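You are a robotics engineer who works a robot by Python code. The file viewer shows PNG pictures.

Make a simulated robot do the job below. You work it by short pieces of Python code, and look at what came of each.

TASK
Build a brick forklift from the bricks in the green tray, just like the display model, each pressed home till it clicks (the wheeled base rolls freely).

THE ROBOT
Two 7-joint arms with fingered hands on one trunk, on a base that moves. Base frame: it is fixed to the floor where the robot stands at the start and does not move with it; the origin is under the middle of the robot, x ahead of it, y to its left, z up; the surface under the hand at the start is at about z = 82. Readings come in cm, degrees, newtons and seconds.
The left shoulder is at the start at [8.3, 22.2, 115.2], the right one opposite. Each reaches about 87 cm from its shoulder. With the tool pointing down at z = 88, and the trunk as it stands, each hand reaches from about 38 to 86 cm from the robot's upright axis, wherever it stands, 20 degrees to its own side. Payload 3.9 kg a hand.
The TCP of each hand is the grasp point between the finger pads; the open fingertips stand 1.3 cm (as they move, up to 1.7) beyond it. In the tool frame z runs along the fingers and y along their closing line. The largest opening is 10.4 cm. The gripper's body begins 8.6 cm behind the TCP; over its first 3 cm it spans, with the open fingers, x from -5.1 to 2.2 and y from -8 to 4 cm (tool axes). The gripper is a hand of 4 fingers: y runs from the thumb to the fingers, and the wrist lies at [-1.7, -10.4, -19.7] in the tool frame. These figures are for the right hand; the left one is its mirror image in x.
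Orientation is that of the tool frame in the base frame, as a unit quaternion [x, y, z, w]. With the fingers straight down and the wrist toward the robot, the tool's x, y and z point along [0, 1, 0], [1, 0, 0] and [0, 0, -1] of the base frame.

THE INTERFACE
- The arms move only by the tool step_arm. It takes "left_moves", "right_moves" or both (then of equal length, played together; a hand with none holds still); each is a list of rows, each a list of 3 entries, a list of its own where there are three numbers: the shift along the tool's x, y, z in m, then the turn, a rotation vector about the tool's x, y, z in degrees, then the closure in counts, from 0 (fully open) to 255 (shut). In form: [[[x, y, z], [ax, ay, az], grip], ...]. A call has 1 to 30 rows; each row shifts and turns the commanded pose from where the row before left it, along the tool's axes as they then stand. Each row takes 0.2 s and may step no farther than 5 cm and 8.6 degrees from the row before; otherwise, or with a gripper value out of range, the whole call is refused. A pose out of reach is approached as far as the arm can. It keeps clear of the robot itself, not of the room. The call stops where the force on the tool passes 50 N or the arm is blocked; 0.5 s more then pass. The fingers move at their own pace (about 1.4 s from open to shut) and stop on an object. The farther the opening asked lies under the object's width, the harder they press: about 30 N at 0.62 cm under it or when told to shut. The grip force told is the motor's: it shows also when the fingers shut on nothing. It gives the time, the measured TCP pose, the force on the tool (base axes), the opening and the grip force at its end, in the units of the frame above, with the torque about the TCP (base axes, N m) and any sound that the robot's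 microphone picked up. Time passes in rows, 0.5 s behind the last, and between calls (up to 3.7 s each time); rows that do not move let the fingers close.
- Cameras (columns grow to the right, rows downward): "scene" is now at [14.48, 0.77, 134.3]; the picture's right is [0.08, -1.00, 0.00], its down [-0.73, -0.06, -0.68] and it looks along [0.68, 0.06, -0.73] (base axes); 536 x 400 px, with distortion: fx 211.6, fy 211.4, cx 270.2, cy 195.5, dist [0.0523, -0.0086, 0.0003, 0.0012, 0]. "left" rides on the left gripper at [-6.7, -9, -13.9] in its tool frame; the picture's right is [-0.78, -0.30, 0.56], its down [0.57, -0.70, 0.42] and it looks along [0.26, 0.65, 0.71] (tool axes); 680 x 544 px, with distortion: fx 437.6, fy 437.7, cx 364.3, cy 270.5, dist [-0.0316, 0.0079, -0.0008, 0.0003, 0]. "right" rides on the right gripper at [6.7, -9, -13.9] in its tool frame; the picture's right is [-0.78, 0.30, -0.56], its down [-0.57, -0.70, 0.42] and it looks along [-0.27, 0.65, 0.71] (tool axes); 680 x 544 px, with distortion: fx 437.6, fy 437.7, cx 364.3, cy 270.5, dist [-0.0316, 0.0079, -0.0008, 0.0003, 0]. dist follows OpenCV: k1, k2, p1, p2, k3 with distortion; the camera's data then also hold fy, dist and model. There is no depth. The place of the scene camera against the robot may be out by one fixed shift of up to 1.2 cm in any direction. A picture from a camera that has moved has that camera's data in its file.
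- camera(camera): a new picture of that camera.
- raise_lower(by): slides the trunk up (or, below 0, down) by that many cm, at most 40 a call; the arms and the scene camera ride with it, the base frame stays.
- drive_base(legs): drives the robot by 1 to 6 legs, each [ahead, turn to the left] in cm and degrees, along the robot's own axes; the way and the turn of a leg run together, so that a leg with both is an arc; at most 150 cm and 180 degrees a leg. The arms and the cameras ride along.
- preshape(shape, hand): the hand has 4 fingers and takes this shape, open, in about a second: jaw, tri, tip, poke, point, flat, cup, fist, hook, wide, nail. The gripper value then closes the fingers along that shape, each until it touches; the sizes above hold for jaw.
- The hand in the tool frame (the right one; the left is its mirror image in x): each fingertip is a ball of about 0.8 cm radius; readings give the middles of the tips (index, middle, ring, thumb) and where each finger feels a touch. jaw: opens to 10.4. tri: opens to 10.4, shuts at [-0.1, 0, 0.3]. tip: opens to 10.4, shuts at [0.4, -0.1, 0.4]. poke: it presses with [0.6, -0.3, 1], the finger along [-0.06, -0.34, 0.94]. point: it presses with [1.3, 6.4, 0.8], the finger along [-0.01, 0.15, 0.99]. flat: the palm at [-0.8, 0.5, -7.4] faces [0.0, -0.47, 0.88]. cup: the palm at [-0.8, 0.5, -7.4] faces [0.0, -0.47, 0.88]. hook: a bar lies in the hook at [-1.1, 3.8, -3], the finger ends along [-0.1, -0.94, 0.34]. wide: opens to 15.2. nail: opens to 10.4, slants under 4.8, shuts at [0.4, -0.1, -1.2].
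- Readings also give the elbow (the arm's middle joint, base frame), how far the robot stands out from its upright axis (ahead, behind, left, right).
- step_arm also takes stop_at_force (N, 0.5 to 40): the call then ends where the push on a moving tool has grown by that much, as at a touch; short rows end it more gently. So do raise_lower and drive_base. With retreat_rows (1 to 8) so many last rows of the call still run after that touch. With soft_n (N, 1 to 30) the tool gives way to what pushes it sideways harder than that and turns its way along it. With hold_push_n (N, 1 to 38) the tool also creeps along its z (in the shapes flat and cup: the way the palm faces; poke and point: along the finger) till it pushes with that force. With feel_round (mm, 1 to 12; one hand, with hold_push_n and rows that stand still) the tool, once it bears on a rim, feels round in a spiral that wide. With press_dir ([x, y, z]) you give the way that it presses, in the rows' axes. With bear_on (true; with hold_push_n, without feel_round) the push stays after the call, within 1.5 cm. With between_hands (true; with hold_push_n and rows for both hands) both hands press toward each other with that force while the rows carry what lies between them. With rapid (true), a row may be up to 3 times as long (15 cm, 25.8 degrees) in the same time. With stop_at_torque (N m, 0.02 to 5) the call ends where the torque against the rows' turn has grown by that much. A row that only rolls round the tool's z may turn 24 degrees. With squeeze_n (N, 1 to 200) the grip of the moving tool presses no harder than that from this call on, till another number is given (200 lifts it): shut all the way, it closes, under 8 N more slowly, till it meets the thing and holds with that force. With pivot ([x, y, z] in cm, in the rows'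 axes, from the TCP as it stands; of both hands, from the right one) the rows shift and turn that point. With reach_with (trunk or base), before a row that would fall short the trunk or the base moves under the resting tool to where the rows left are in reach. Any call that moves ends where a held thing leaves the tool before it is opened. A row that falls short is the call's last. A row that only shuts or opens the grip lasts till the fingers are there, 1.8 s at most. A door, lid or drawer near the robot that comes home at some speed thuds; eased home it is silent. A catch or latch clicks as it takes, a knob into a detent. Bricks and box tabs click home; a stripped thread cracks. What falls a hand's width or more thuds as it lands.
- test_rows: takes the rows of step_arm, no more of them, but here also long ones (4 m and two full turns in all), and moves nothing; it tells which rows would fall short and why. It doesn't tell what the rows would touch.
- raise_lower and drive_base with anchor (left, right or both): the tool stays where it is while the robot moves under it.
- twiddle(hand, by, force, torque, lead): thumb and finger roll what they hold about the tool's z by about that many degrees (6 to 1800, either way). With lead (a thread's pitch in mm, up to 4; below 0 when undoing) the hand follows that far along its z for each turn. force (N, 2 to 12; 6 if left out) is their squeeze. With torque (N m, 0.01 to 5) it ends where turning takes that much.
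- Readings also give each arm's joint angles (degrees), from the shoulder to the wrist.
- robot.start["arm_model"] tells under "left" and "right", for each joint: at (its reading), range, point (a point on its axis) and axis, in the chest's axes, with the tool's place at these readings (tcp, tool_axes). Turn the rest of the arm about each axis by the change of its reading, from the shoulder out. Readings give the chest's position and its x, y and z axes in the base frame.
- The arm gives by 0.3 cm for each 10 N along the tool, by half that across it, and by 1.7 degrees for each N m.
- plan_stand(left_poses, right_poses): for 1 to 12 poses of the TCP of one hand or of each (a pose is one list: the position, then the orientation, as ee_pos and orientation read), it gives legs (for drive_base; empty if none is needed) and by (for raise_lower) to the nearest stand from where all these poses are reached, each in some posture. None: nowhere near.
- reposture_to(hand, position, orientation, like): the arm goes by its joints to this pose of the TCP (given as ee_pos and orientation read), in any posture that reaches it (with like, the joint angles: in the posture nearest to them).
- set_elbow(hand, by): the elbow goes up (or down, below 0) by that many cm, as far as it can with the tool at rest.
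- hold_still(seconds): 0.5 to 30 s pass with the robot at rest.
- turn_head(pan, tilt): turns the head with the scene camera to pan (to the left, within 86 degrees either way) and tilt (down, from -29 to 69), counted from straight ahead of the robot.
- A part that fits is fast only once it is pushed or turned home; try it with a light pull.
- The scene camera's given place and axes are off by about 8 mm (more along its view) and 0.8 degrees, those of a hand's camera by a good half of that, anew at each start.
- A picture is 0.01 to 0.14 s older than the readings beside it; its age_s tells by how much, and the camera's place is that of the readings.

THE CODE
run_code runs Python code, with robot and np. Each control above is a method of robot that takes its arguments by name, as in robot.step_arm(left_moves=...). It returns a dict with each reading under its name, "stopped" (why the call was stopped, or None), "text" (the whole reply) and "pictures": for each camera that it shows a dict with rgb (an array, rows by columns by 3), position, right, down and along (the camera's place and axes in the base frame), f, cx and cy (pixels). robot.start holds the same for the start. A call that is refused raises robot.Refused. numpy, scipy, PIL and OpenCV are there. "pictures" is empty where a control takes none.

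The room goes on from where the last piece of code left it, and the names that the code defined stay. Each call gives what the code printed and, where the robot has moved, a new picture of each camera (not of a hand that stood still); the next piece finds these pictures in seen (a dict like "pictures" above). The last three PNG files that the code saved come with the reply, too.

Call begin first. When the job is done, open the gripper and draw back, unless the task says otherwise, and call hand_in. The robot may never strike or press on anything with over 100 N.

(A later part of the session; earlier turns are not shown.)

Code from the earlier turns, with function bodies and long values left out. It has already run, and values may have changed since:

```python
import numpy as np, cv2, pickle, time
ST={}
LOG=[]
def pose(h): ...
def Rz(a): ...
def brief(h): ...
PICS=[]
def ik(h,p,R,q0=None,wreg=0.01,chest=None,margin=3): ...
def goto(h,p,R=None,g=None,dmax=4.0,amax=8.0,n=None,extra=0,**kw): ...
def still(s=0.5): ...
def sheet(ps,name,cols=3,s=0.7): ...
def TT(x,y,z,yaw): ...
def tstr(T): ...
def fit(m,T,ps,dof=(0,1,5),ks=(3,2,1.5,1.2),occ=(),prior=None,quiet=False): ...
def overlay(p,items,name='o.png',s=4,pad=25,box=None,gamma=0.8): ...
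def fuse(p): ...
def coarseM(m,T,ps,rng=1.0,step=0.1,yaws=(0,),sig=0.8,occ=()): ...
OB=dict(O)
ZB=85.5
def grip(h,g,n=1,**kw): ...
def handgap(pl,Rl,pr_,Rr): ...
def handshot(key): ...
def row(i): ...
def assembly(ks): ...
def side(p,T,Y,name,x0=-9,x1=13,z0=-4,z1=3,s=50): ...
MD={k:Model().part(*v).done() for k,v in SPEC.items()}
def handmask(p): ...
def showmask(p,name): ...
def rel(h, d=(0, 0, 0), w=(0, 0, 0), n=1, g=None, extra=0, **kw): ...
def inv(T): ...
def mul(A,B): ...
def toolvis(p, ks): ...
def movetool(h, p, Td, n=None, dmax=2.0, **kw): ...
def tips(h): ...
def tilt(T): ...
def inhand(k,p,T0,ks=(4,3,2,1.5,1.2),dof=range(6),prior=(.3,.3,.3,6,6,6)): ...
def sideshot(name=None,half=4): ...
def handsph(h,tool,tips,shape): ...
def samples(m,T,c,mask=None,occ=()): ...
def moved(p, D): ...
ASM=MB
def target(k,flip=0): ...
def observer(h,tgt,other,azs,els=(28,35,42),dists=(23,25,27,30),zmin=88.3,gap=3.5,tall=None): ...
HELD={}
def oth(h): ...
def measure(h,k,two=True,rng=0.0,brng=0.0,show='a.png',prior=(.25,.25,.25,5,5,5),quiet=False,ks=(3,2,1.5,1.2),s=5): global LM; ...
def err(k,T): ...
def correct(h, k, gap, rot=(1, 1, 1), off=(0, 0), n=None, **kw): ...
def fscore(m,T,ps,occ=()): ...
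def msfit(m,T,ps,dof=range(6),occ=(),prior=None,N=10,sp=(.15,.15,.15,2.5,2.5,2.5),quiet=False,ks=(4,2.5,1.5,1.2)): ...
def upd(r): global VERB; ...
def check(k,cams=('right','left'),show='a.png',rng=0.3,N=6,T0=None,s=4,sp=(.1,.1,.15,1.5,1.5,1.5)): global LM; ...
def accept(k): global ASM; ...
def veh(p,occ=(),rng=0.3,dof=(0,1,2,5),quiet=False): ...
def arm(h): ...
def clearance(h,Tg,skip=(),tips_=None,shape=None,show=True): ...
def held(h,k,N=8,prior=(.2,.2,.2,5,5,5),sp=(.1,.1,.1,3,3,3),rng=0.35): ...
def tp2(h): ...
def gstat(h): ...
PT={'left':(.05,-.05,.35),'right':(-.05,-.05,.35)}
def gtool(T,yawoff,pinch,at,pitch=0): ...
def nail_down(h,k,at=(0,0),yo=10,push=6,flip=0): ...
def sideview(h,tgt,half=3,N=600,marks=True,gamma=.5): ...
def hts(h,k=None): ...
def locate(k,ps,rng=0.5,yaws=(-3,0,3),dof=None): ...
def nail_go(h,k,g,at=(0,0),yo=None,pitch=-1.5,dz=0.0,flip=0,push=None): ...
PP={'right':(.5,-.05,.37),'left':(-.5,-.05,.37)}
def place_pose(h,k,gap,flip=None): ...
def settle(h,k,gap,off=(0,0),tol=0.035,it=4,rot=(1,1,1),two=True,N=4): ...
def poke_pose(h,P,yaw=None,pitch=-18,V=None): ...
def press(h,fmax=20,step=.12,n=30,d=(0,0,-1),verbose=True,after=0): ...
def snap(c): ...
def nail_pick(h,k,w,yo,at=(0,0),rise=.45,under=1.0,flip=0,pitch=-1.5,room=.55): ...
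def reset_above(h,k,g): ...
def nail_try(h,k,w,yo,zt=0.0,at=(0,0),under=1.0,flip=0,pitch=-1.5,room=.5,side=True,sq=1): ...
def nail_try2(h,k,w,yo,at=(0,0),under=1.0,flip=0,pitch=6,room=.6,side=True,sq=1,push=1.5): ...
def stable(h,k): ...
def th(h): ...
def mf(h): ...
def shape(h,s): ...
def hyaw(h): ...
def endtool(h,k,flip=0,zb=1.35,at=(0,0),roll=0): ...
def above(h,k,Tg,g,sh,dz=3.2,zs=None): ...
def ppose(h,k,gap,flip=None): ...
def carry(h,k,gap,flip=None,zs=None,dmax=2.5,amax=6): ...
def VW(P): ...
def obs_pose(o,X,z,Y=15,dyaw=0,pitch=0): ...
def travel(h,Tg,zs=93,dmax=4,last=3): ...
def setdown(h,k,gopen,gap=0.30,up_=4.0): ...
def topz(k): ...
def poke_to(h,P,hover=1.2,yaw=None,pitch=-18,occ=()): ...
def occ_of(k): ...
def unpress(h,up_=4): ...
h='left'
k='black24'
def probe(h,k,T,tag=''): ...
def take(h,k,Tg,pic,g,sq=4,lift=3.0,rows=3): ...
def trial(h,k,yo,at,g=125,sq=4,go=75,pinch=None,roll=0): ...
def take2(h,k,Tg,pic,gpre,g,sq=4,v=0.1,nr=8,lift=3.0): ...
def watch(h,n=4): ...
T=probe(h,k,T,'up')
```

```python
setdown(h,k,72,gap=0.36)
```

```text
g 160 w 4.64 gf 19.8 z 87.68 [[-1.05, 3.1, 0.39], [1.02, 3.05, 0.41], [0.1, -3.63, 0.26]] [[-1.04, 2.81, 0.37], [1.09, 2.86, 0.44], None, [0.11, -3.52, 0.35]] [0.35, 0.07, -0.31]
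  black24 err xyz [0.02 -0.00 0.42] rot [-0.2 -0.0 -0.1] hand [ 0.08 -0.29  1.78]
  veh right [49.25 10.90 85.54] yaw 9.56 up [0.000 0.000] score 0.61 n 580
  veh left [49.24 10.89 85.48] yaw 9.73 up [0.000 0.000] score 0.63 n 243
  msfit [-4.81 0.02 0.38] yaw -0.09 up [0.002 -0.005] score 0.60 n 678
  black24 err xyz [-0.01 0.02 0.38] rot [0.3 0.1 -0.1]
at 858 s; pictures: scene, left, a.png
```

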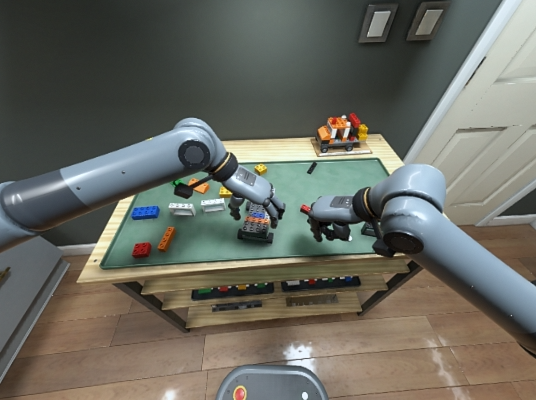

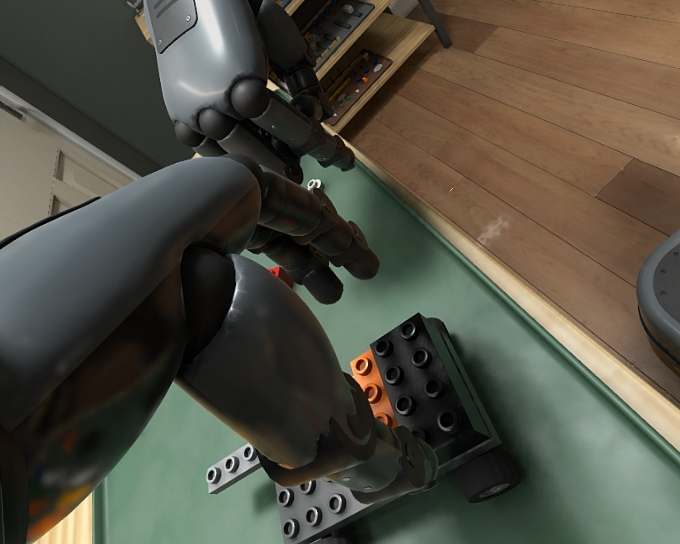

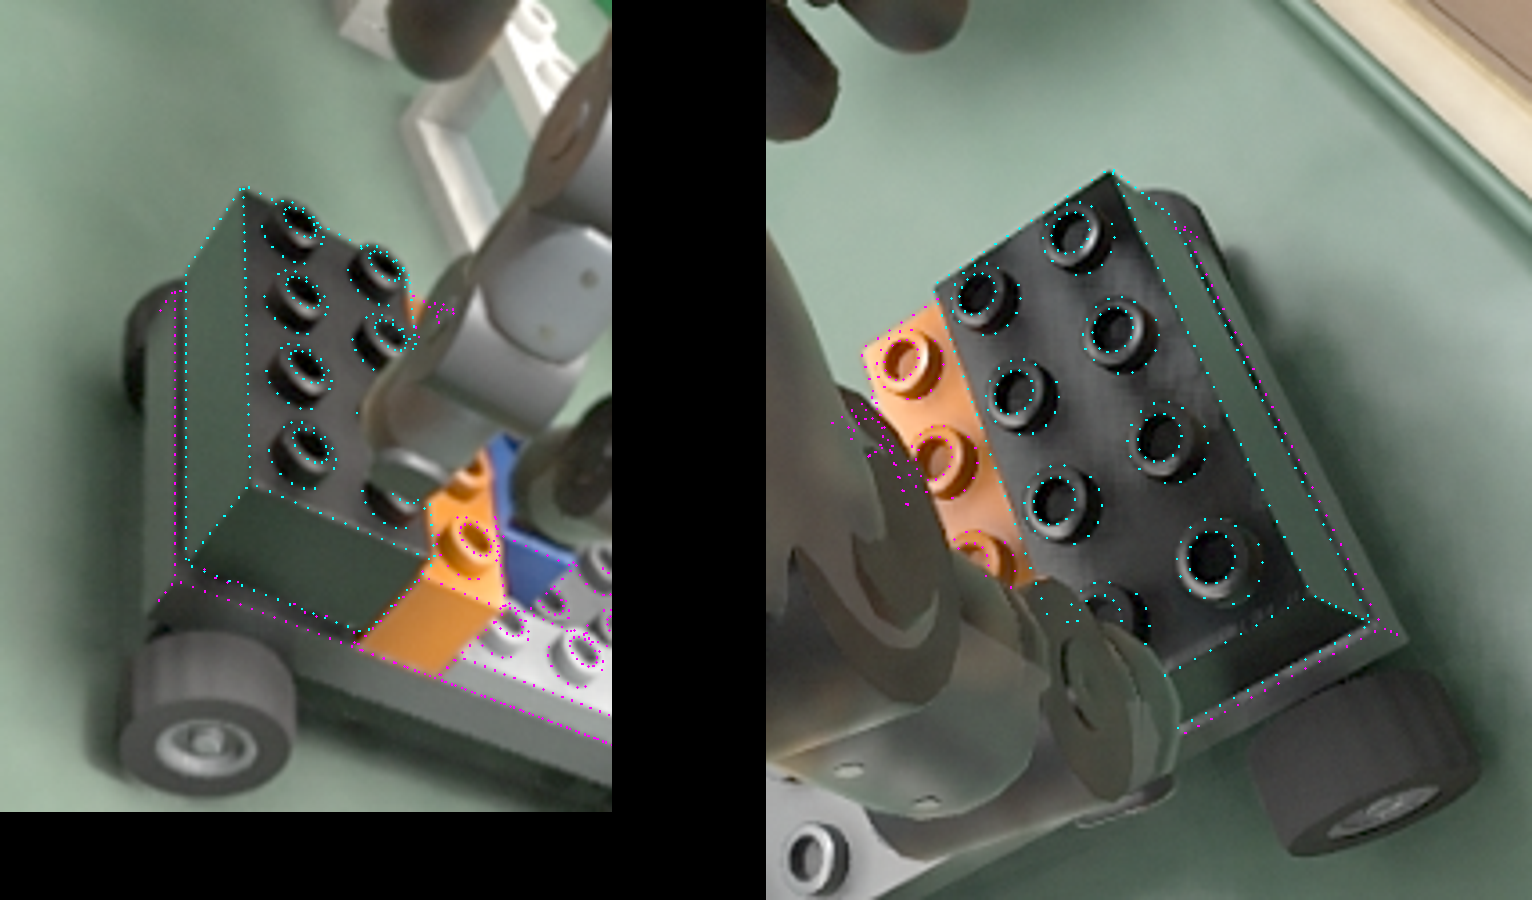

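```python
poke_to(h,(-4.15,0,topz(k)+0.38+0.33),occ=occ_of(k))
ok=press(h,fmax=36,step=0.2); print(ok)
unpress(h); check(k,T0=target(k) if ok else LM['T'])
```

```text
veh left [49.22 10.74 85.56] yaw 9.64 up [0.000 0.000] score 0.73 n 342
left t 863.7 p [46.16  9.14 89.27] yaw -70.4 z [0.1, -0.288, -0.953] F [-0.1, 0.5, 2.5] M [0.01, 0.03, -0.02] w 0.01 gf 0.1 stop None
   press 89.22:5.6 89.12:6.6(-0.1,2.0) 89.04:8.6(-0.5,3.6) 88.89:10.5(-0.4,3.0) 88.84:13.6(-0.5,2.0) 88.83:16.5 88.80:18.3 88.72:21.9(-0.0,-2.1) 88.70:25.7(0.1,-1.9) 88.77:28.8(0.4,-1.5) 88.75:31.1 88.56:34.3 88.68:38.0 no click
0
  veh right [49.15 10.91 85.51] yaw 9.55 up [0.000 0.000] score 0.59 n 832
  veh left [49.10 10.82 85.58] yaw 9.58 up [0.000 0.000] score 0.72 n 444
  msfit [-4.84 0.03 0.08] yaw 0.09 up [0.055 -0.010] score 0.57 n 737
  black24 err xyz [-0.04 0.03 0.08] rot [0.6 3.1 0.1]
at 881 s; pictures: scene, left, a.png
```

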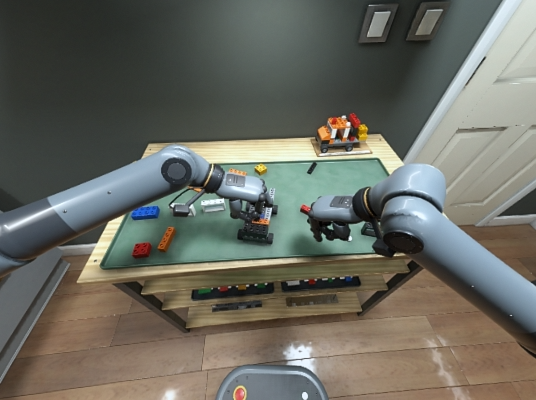

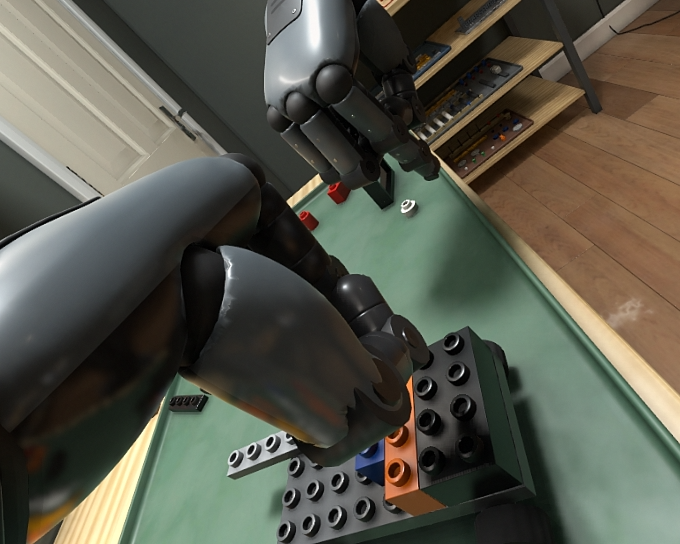

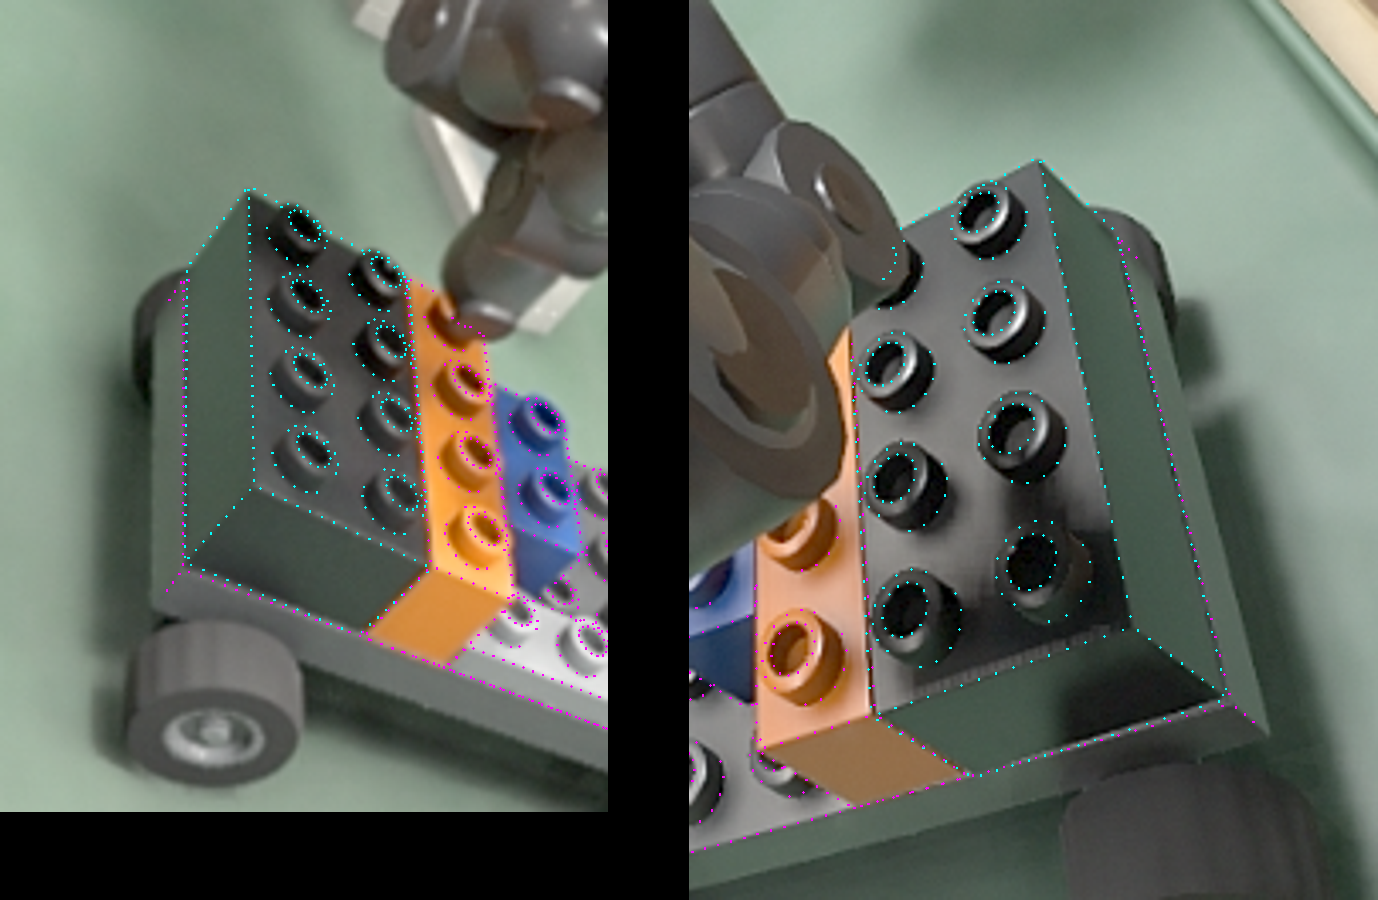

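```python
poke_to(h,(-4.75,0,topz(k)+0.1+0.3),occ=occ_of(k))
ok=press(h,fmax=34,step=0.2); print(ok)
unpress(h); check(k,T0=target(k) if ok else LM['T'])
```

```text
veh left [49.23 10.84 85.50] yaw 9.59 up [0.000 0.000] score 0.71 n 388
left t 884.6 p [45.35  9.04 88.89] yaw -70.3 z [0.106, -0.296, -0.949] F [0.6, 0.9, -0.4] M [0.01, 0.0, 0.01] w 0.01 gf 0.0 stop None
   press 88.63:0.5 88.59:3.6(-0.6,2.1) 88.72:9.3(-1.7,7.5) 88.60:10.6(-2.1,8.1) 88.68:14.8(-1.5,7.8) 89.11:28.2(-2.5,17.3) 88.71:25.7(-2.2,16.0) 88.44:25.5(-1.4,16.6) 88.43:28.6(-1.1,16.5) 88.42:30.5(-1.6,18.2) 88.42:34.4(-1.8,19.2) no click
0
  veh right [48.87 10.61 85.82] yaw 9.65 up [0.000 0.000] score 0.20 n 807
  veh left [50.16 9.12 84.93] yaw 6.70 up [0.000 0.000] score 0.10 n 202
  msfit [-4.88 0.03 0.25] yaw -3.74 up [0.110 -0.012] score 0.05 n 566
  black24 err xyz [-0.08 0.03 0.25] rot [0.5 6.3 -3.8]
at 899 s; pictures: scene, left, a.png
```

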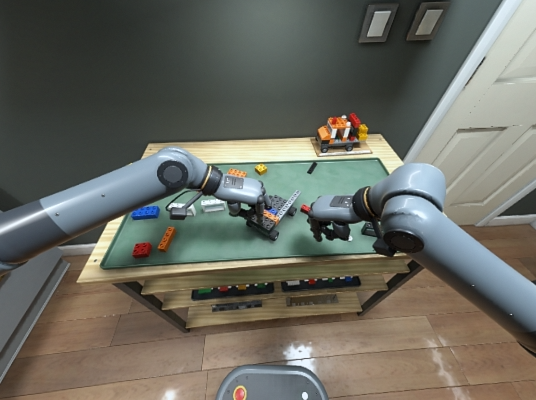

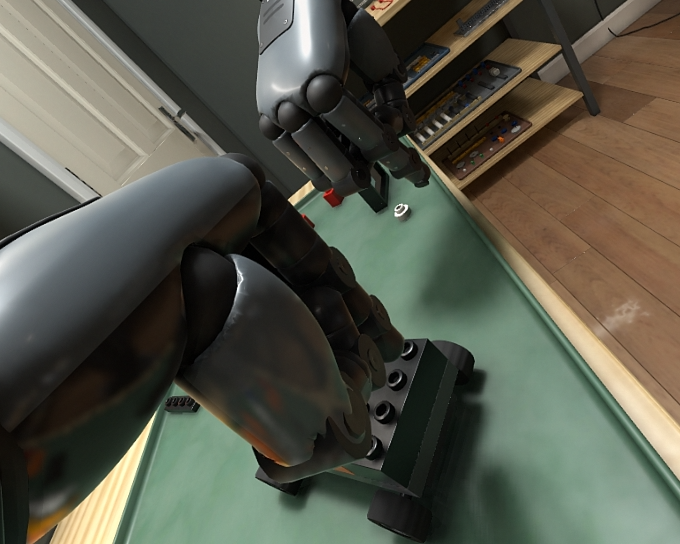

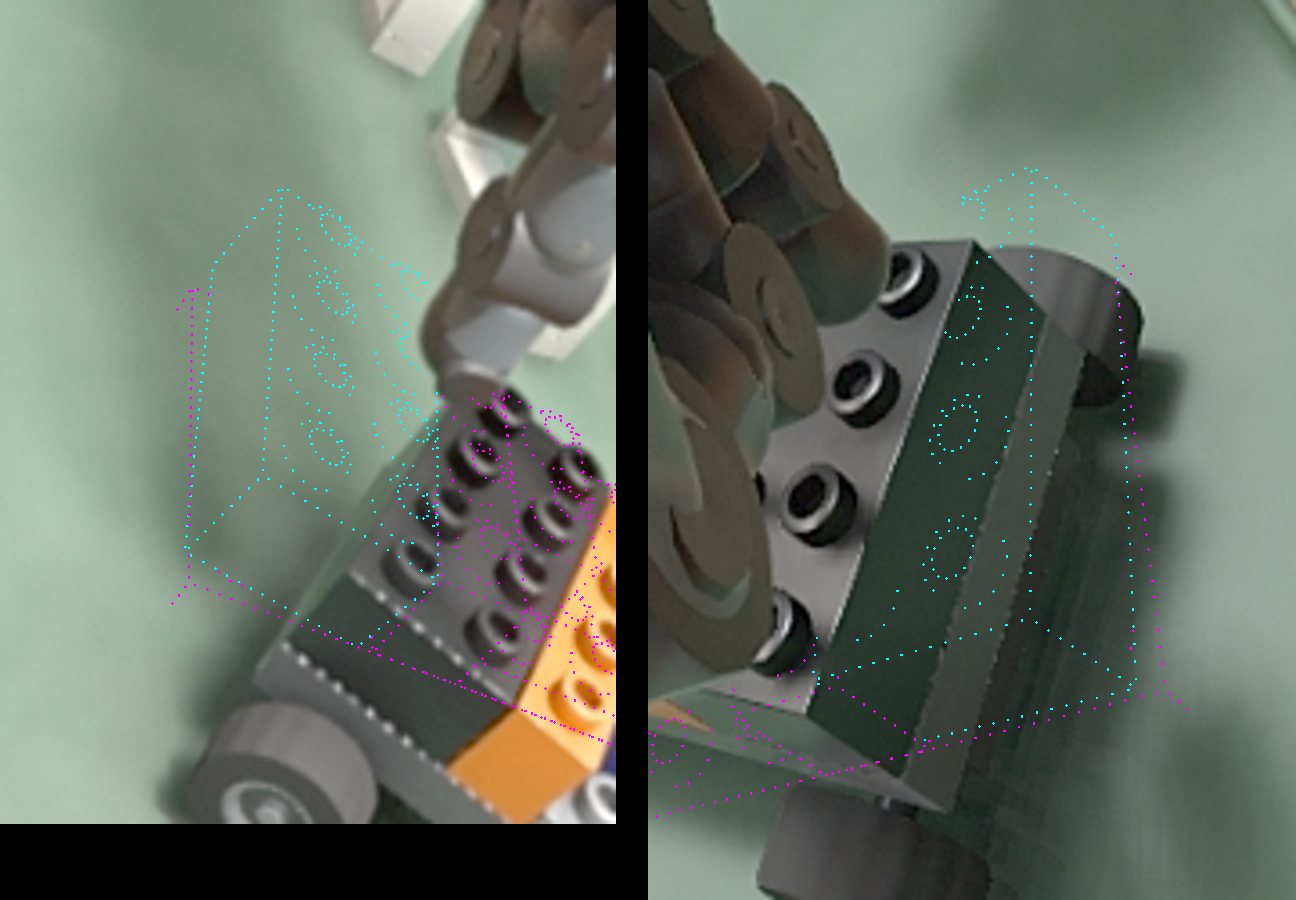

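```python
rel(h,d=(0,0,4),n=2); still(0.5)
pr=snap('right'); pl=snap('left')
best=None
for yw in (-10,-15,-20,-25,-30,-35):
    c=VW((-4.9,0,0))
    T0=TT(50.5,7.5,ZB,yw)
    T,s=coarseM(ASM,T0,[pr,pl],2.5,0.15,yaws=(-2,0,2))
    print(yw,tstr(T),round(s,1))
    if best is None or s>best[0]: best=(s,T)
T=fit(ASM,best[1],[pr,pl],dof=(0,1,5),ks=(4,3,2,1.5))
sheet([overlay(p,[(ASM,T)],None,s=2.5,gamma=.6) for p in (pr,pl)],'a.png',2,1)
```

```text
-10 [52.05 7.85 85.50] yaw -12.00 up [0.000 0.000] 4.4
-15 [51.90 7.70 85.50] yaw -17.00 up [0.000 0.000] 4.7
-20 [51.90 7.70 85.50] yaw -18.00 up [0.000 0.000] 4.6
-25 [52.05 7.40 85.50] yaw -23.00 up [0.000 0.000] 4.2
-30 [51.90 7.55 85.50] yaw -28.00 up [0.000 0.000] 4.1
-35 [51.60 6.95 85.50] yaw -35.00 up [0.000 0.000] 4.0
  fit [51.89 7.75 85.50] yaw -16.20 up [0.000 0.000] n 1259 good 0.33
at 901 s; pictures: scene, left, a.png
```

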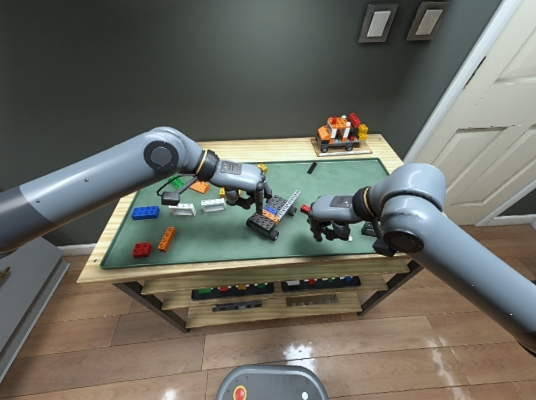

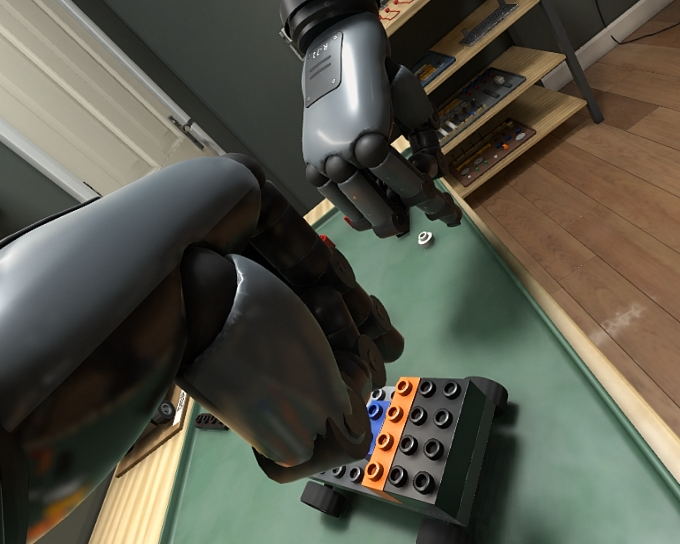

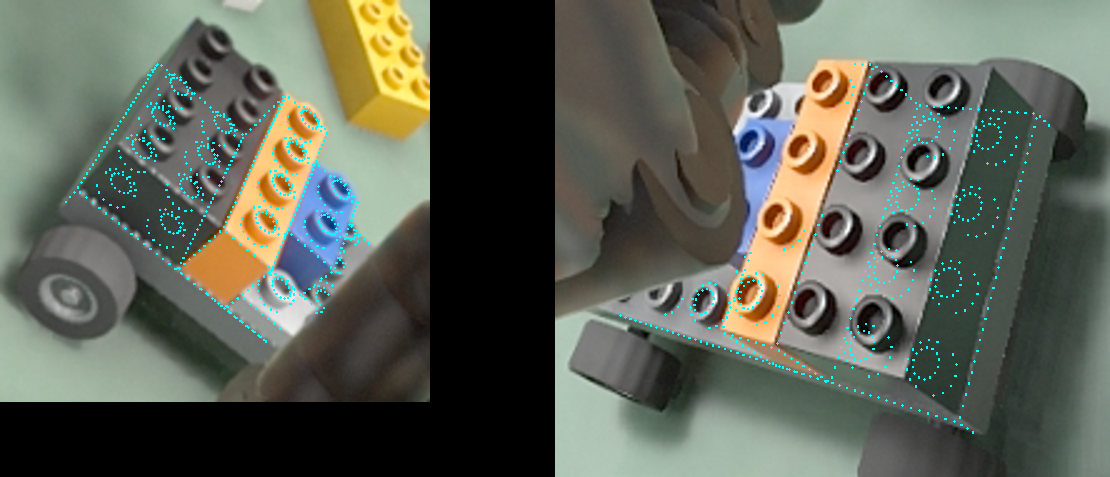

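```python
OB['base']=T
print([l for l in LOG][-3:] if LOG else None)
check(k,T0=target(k),s=5)
```

```text
None
  veh right [51.94 7.92 85.43] yaw -15.60 up [0.000 0.000] score 0.60 n 483
  veh left [51.98 7.70 85.54] yaw -15.59 up [0.000 0.000] score 0.79 n 168
  msfit [-4.81 0.01 0.02] yaw -0.06 up [-0.021 -0.011] score 0.59 n 765
  black24 err xyz [-0.01 0.01 0.02] rot [0.6 -1.2 -0.1]
at 901 s; pictures: a.png
```

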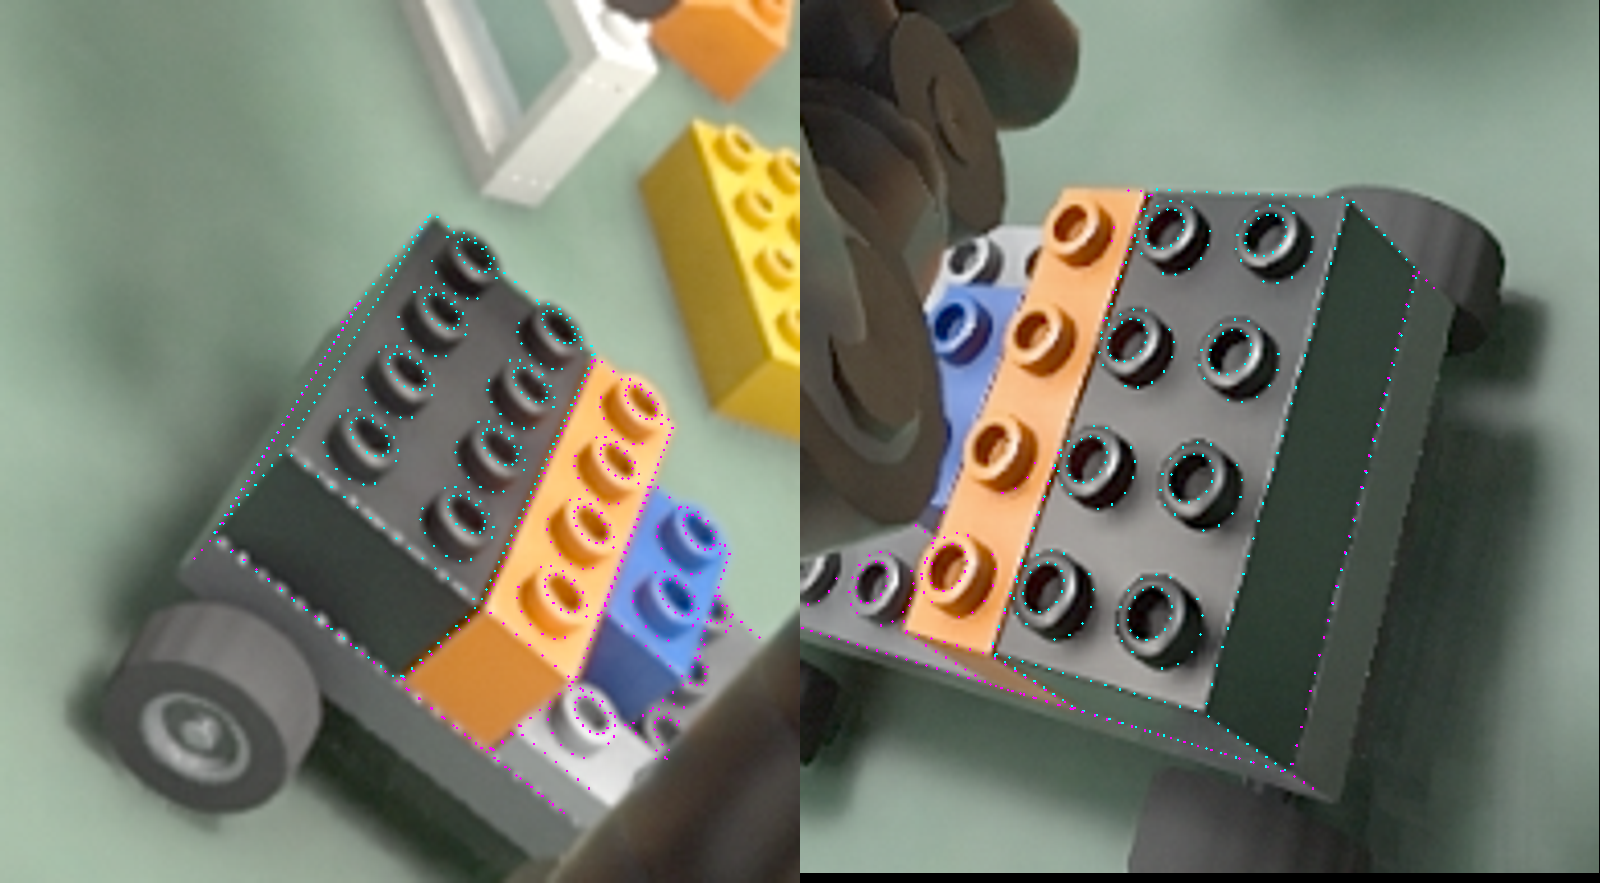

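```python
def press(h,fmax=20,step=0.15,n=30,lat=5.0,relieve=True):
    log=[];cl=0
    for i in range(n):
        F=np.array(ST.get(h+'_mean force') if i else (0,0,0),float)
        d=np.array([0,0,-step])
        if relieve and np.hypot(*F[:2])>1.5: d[:2]=np.clip(F[:2]*0.015,-0.06,0.06)
        rel(h,d=d,extra=2)
        F=np.array(ST[h+'_mean force']); log.append('%.2f:%.1f'%(ST[h+'_ee_pos'][2],F[2])+('(%.1f,%.1f)'%tuple(F[:2]) if np.hypot(*F[:2])>1.5 else ''))
        cl+=ST['text'].count('click')
        if cl or F[2]>fmax or ST['stopped']: break
        if np.hypot(*F[:2])>lat+0.1*F[2]: log.append('SIDE'); break
    print('   press',' '.join(log),'CLICK' if cl else 'no click'); return cl
poke_to(h,(-4.05,0,topz(k)+0.45),occ=occ_of(k))
ok=press(h,fmax=28,step=0.18); print(ok)
unpress(h); check(k,T0=target(k))
```

```text
veh left [51.78 7.75 85.50] yaw -15.70 up [0.000 0.000] score 0.70 n 238
left t 905.3 p [48.58  8.79 89.1 ] yaw -95.2 z [-0.032, -0.311, -0.95] F [0.7, 0.5, -0.6] M [-0.03, -0.01, -0.01] w 0.01 gf 0.2 stop None
   >> ['heard: click']
   press 88.86:0.7 88.82:3.4 88.84:6.1 88.85:9.7 CLICK
1
  veh right [51.85 7.86 85.48] yaw -15.38 up [0.000 0.000] score 0.61 n 485
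  veh left [51.87 7.77 85.43] yaw -15.53 up [0.000 0.000] score 0.68 n 431
  msfit [-4.80 0.01 0.06] yaw -0.00 up [-0.015 -0.002] score 0.51 n 773
  black24 err xyz [0.00 0.01 0.06] rot [0.1 -0.9 -0.0]
at 911 s; pictures: scene, left, a.png
```

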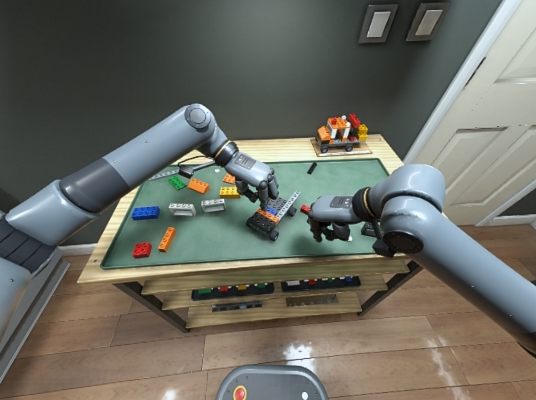

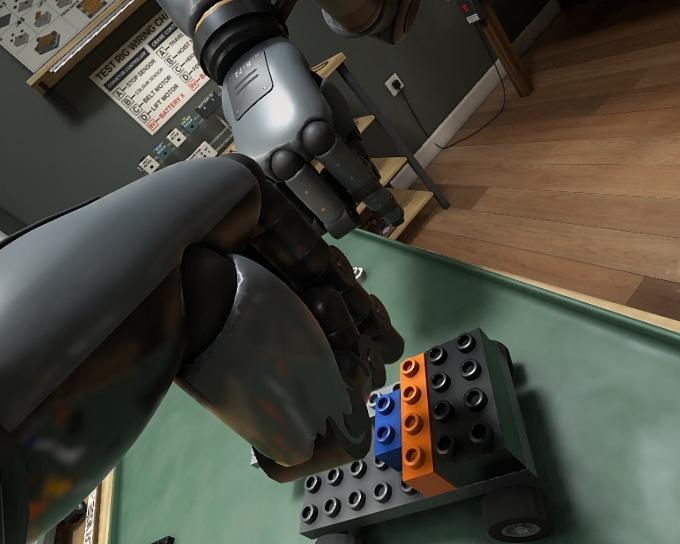

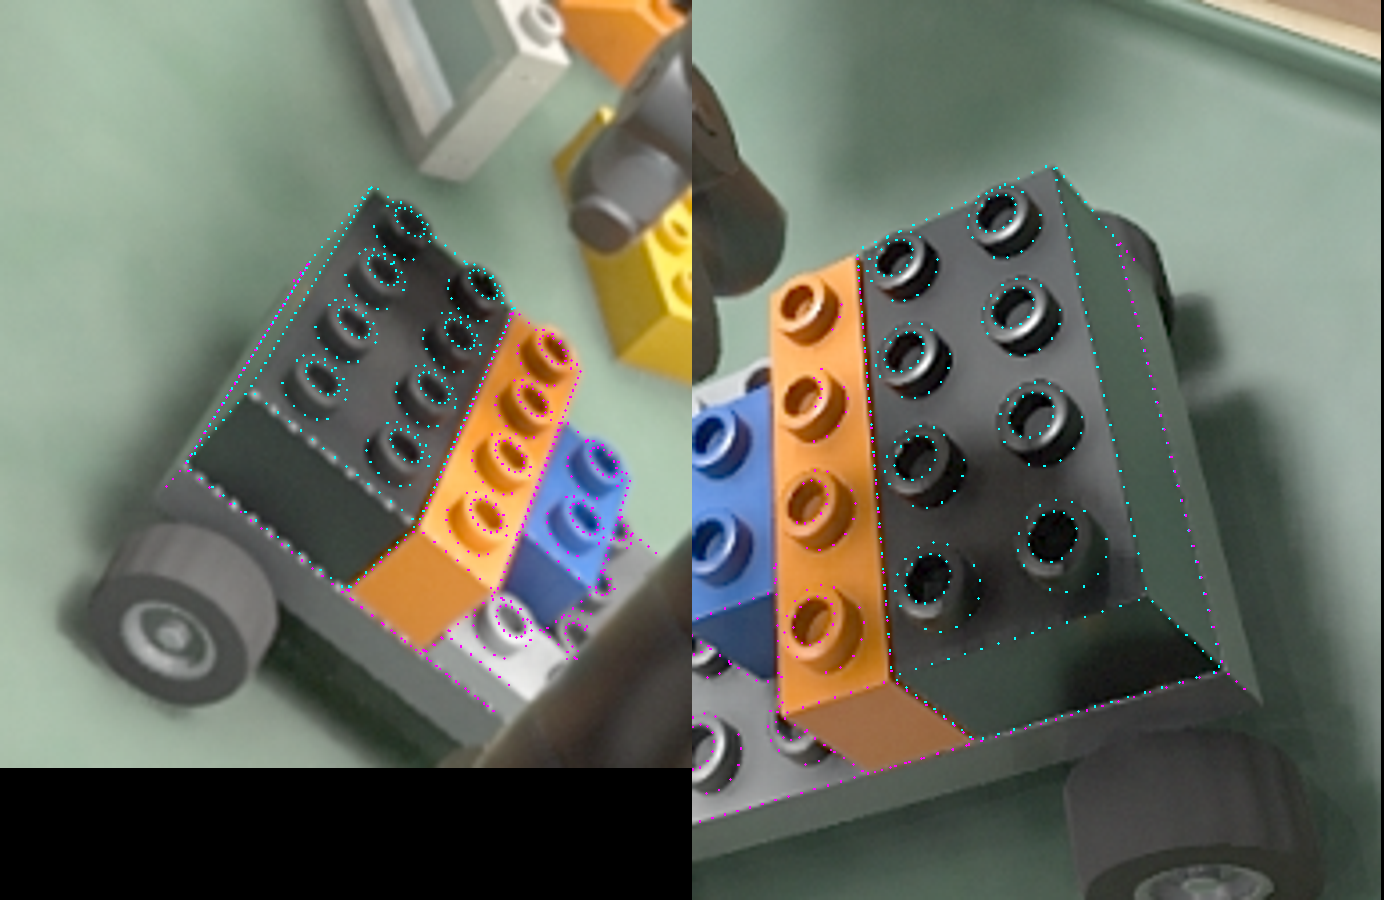

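```python
accept('black24')
travel('left',obs_pose('left',-3,6,Y=17,dyaw=30),zs=93)
V0=OB['base']; ax=VW((-4.9,0,0))
def Vrot(a): return (ax+Rz(a)@(V0[0]-ax),Rz(a)@V0[1])
P=(10.0,-4.5,-0.45)
T0_=poke_pose('right',P,V=V0); clearance('right',T0_)
travel('right',T0_,zs=92,last=1.5); brief('right')
for a in range(3,34,3):
    Tq=poke_pose('right',P,V=Vrot(a)); goto('right',Tq[0],Tq[1],dmax=0.4,stop_at_force=4)
    if ST['stopped']: break
brief('right')
```

```text
done: ['blue12', 'forkC', 'orangeR', 'black24']
   clear [(0.05, '*forkC'), (1.23, 'redA'), (2.76, 'base')]
right t 917.7 p [60.92  0.3  86.13] yaw 64.7 z [0.133, 0.288, -0.948] F [-0.2, -0.3, 0.5] M [0.01, 0.01, -0.03] w 0.0 gf 0.1 stop None
right t 928.6 p [63.43  9.2  86.2 ] yaw 97.5 z [-0.038, 0.308, -0.95] F [0.3, 0.9, -0.4] M [0.03, -0.04, 0.04] w 0.0 gf 0.1 stop None
at 929 s; pictures: scene, right, left
```

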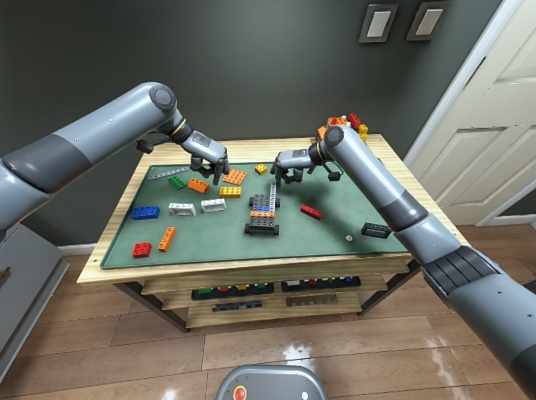

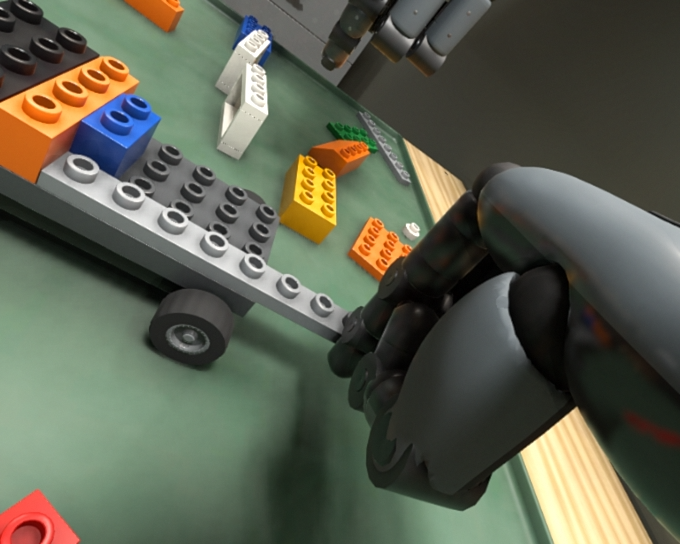

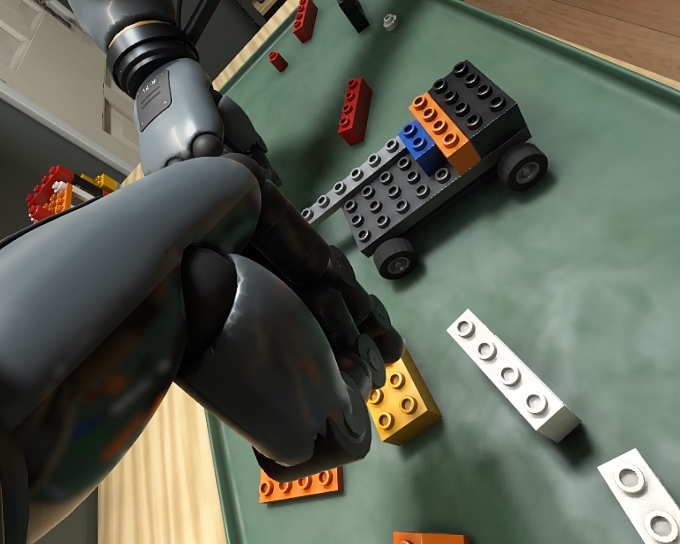

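```python
rel('right',d=Rz(15)@np.array([0,-1.0,0]),n=2); rel('right',d=(0,0,5),n=3)
OB['base']=Vrot(30)
travel('right',obs_pose('right',-2,5,Y=16,dyaw=-20),zs=91); still(0.5)
def findbase(cams=('right','left'),rng=1.5,yaws=(-6,-3,0,3,6),show='a.png'):
    ps=[snap(c) for c in cams]
    T,s=coarseM(ASM,OB['base'],ps,rng,0.12,yaws=yaws); T=fit(ASM,T,ps,dof=(0,1,5),ks=(4,3,2,1.5)); OB['base']=T
    print('   base',tstr(T),'score %.2f'%fscore(ASM,T,ps)[0])
    if show: sheet([overlay(p,[(ASM,T)],None,s=2,gamma=.6) for p in ps],show,2,1)
findbase()
h='left';k='slope'
tri_w=[[-1.03, 4.49, 0.35], [1.02, 4.5, 0.39], [2.98, -0.69, -5.46], [0.02, -4.63, 0.26]]
tip_w=[[-1.09, 4.45, 0.37], [1.13, -0.45, -4.63], [2.94, -0.84, -5.42], [0.0, -4.61, 0.29]]
print(tstr(OB[k]))
for yo in (-90,90):
    Tg=gtool(OB[k],yo,PT[h],(0.3,0,1.2)); print(yo,ik(h,*Tg)); clearance(h,Tg,skip=(k,),tips_=tri_w,shape='tri')
    Tg=gtool(OB[k],yo+7.5,PP[h],(0.6,0,1.2)); clearance(h,Tg,skip=(k,),tips_=tip_w,shape='tip')
```

```text
fit [51.68 10.23 85.50] yaw 15.01 up [0.000 0.000] n 2826 good 0.55
   base [51.68 10.23 85.50] yaw 15.01 up [0.000 0.000] score 0.51
[56.38 34.69 82.28] yaw -9.00 up [0.000 -0.000]
-90 (array([  65.23,   37.49,  -46.21,   40.63,  101.78,  -98.53, -103.18]), np.float64(0.15099621803407182))
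   clear [(0.32, 'green'), (1.17, 'yellow24'), (3.83, 'winB')]
   clear [(0.51, 'green'), (1.43, 'yellow24'), (3.56, 'roof')]
90 (array([  42.34,   37.09,  -44.68,   87.98,   19.44, -104.32,  102.23]), np.float64(0.07408562327254979))
   clear [(-0.48, 'green'), (1.41, 'yellow24'), (4.33, 'forkL')]
   clear [(0.56, 'green'), (1.18, 'yellow24'), (4.47, 'roof')]
at 933 s; pictures: scene, right, a.png
```

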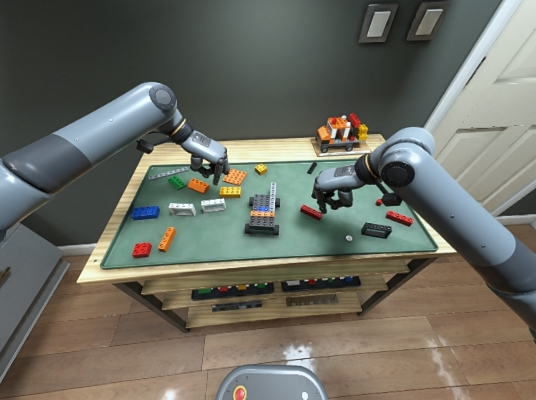

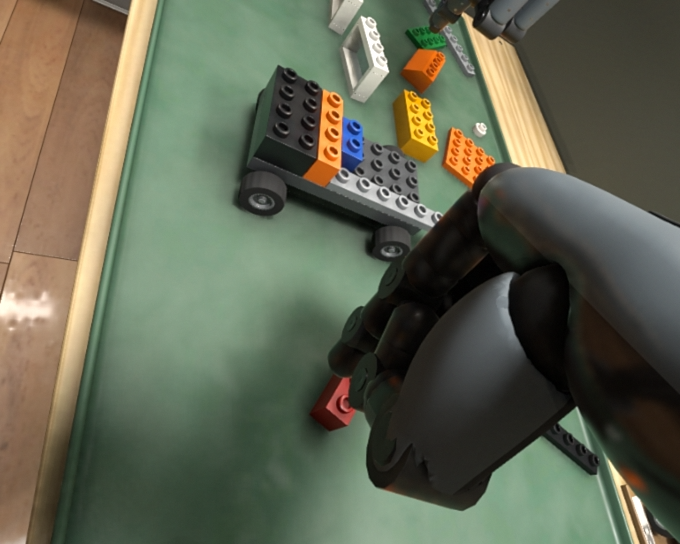

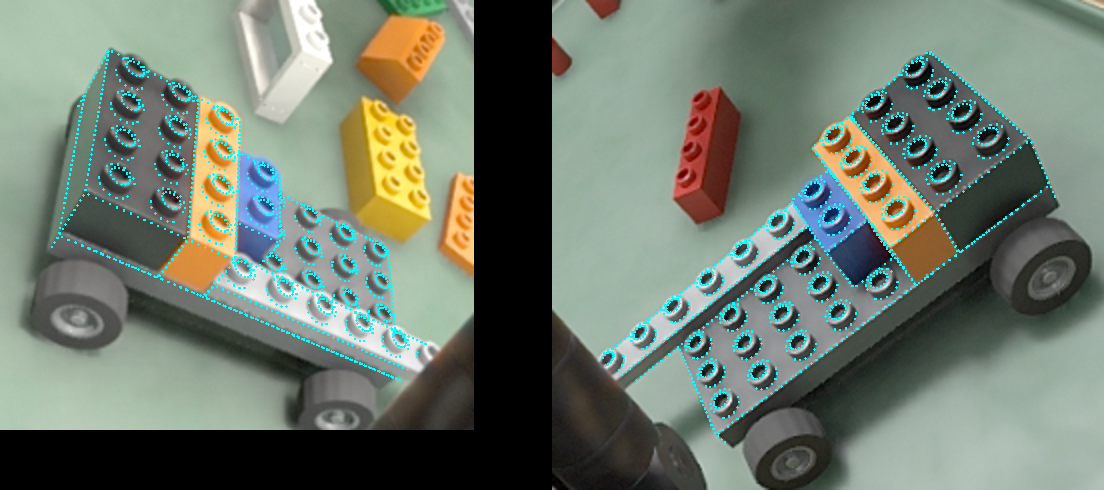

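```python
Tg=endtool(h,k,flip=1,zb=1.2,at=(0.45,0))
pic=above(h,k,Tg,78,'tip',dz=3.5,zs=92)
def take(h,k,Tg,pic,g,sq=15,lift=3.0):
    movetool(h,pic,Tg,dmax=1.2,stop_at_force=4); 
    if ST['stopped']: print('STOP',ST['stopped']); brief(h); return False
    still(0.5); print('   heights',th(h),ST[h+'_mean force'])
    HELD[h]=mul(inv(pose(h)),OB[k]); z0=HELD[h][0][2]
    grip(h,g,squeeze_n=sq); print('   closed',ST[h+'_wrist_force'],ST[h+'_grasp_force'],th(h))
    rel(h,d=(0,0,lift),n=4); still(0.5); gstat(h)
    held(h,k); s=fscore(MD[k],mul(PICS[-1]['tool'],HELD[h]),[PICS[-1]])[0]
    print('   slid %.2f'%(HELD[h][0][2]-z0)); return s>0.42 and ST[h+'_grasp_force']>0.4
Tg=endtool(h,k,flip=1,zb=1.2,at=(0.45,0)); clearance(h,Tg,skip=(k,))
ok=take(h,k,Tg,pic,165,sq=16); print(ok)
```

```text
slope [56.35 34.49 82.27] yaw -8.54 up [0.000 0.000] score 0.68 n 288
left t 937.7 p [57.31 34.57 87.49] yaw -91.4 z [0.006, -0.002, -1.0] F [0.6, 0.0, 0.2] M [0.0, -0.01, 0.05] w 7.25 gf 0.1 stop None
   clear [(0.51, 'green'), (1.57, 'yellow24'), (3.52, 'roof')]
   heights [1.14 6.09 6.84 1.18] [-0.13, -0.16, -0.03]
   closed [-1.1, 0.1, 1.0] 15.7 [1.14 6.65 7.42 1.23]
   g 165 w 4.92 gf 15.7 z 86.86 [[-1.05, 2.94, 0.41], [0.24, -3.58, 0.29]] [[-0.86, 2.92, 0.39], None, None, [0.19, -3.38, 0.26]] [-0.18, 0.04, 0.33]
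  msfit [56.58 34.66 85.35] yaw -11.88 up [-0.021 0.003] score 0.64 n 225
   in hand [-0.73 -0.29  1.61] tilt -1.2 0.2 w 4.92 15.7
   slid 0.14
True
at 943 s; pictures: scene, left, a.png
```

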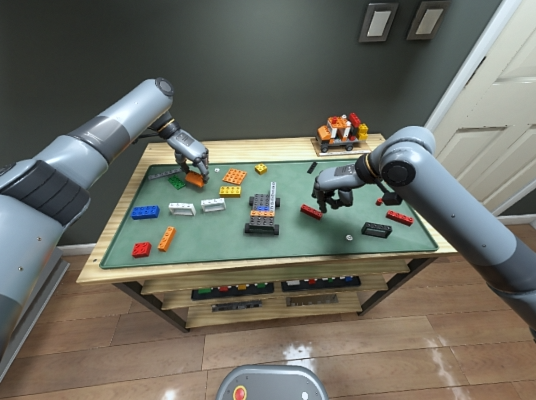

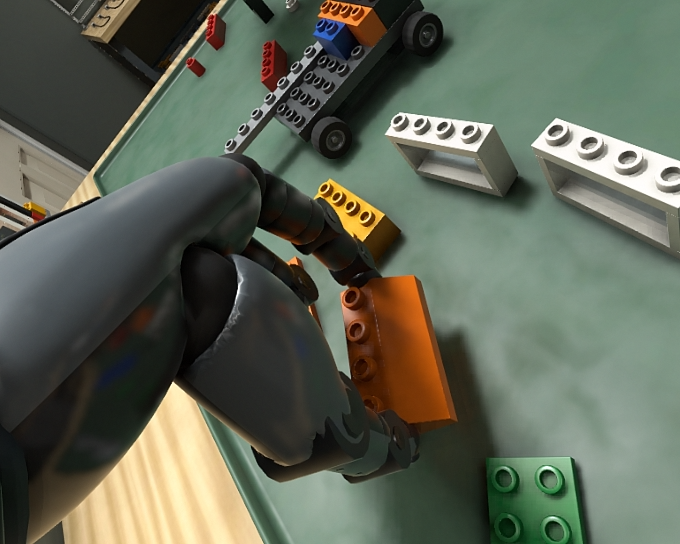

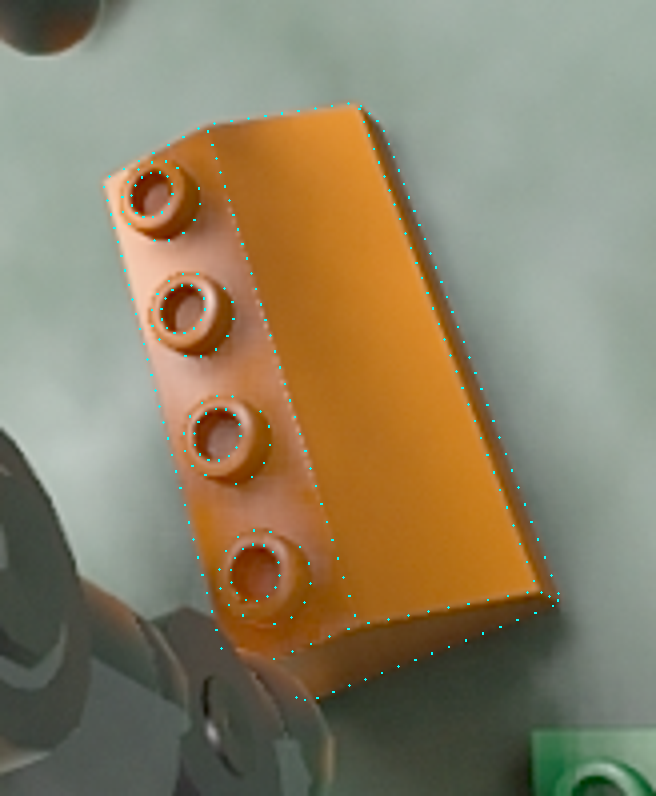

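```python
Tg=carry(h,k,1.6,zs=92.5)
travel('right',obs_pose('right',-5,5.5,Y=16,dyaw=-22),zs=91); still(0.5)
E=measure(h,k,rng=0.3,brng=0.3,show=None,N=6)
settle(h,k,0.6,it=4); gstat(h)
E=measure(h,k,N=4)
```

```text
place yaw -65 [47.86  9.06 90.61]
   g 165 w 4.93 gf 16.1 z 90.65 [[-1.05, 2.94, 0.41], [0.24, -3.58, 0.29]] [[-0.91, 2.91, 0.35], None, None, [0.2, -3.45, 0.29]] [-0.46, -0.37, -0.2]
  veh left [51.71 10.24 85.43] yaw 15.06 up [0.000 0.000] score 0.53 n 288
  veh right [51.69 10.36 85.38] yaw 14.94 up [0.000 0.000] score 0.53 n 919
  msfit [-4.72 -0.10 3.57] yaw -0.14 up [0.001 0.003] score 0.59 n 451
  slope err xyz [0.08 -0.10 1.65] rot [-0.2 0.1 -0.1] hand [-0.71 -0.28  1.66]
  slope err xyz [-0.00 0.07 0.60] rot [0.2 -0.1 0.2] hand [-0.71 -0.28  1.63]
  slope err xyz [0.02 -0.03 0.57] rot [0.3 -0.1 0.3] hand [-0.71 -0.29  1.63]
   g 165 w 4.93 gf 15.8 z 89.53 [[-1.05, 2.94, 0.41], [0.24, -3.58, 0.29]] [[-0.88, 2.89, 0.33], None, None, [0.19, -3.46, 0.32]] [0.06, -0.09, -0.18]
  veh left [51.65 10.28 85.47] yaw 15.06 up [0.000 0.000] score 0.50 n 265
  veh right [51.62 10.37 85.40] yaw 14.84 up [0.000 0.000] score 0.57 n 772
  msfit [-4.78 -0.03 2.49] yaw 0.26 up [-0.002 -0.005] score 0.61 n 446
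  slope err xyz [0.02 -0.03 0.57] rot [0.3 -0.1 0.3] hand [-0.71 -0.28  1.64]
at 952 s; pictures: scene, right, left, a.png
```

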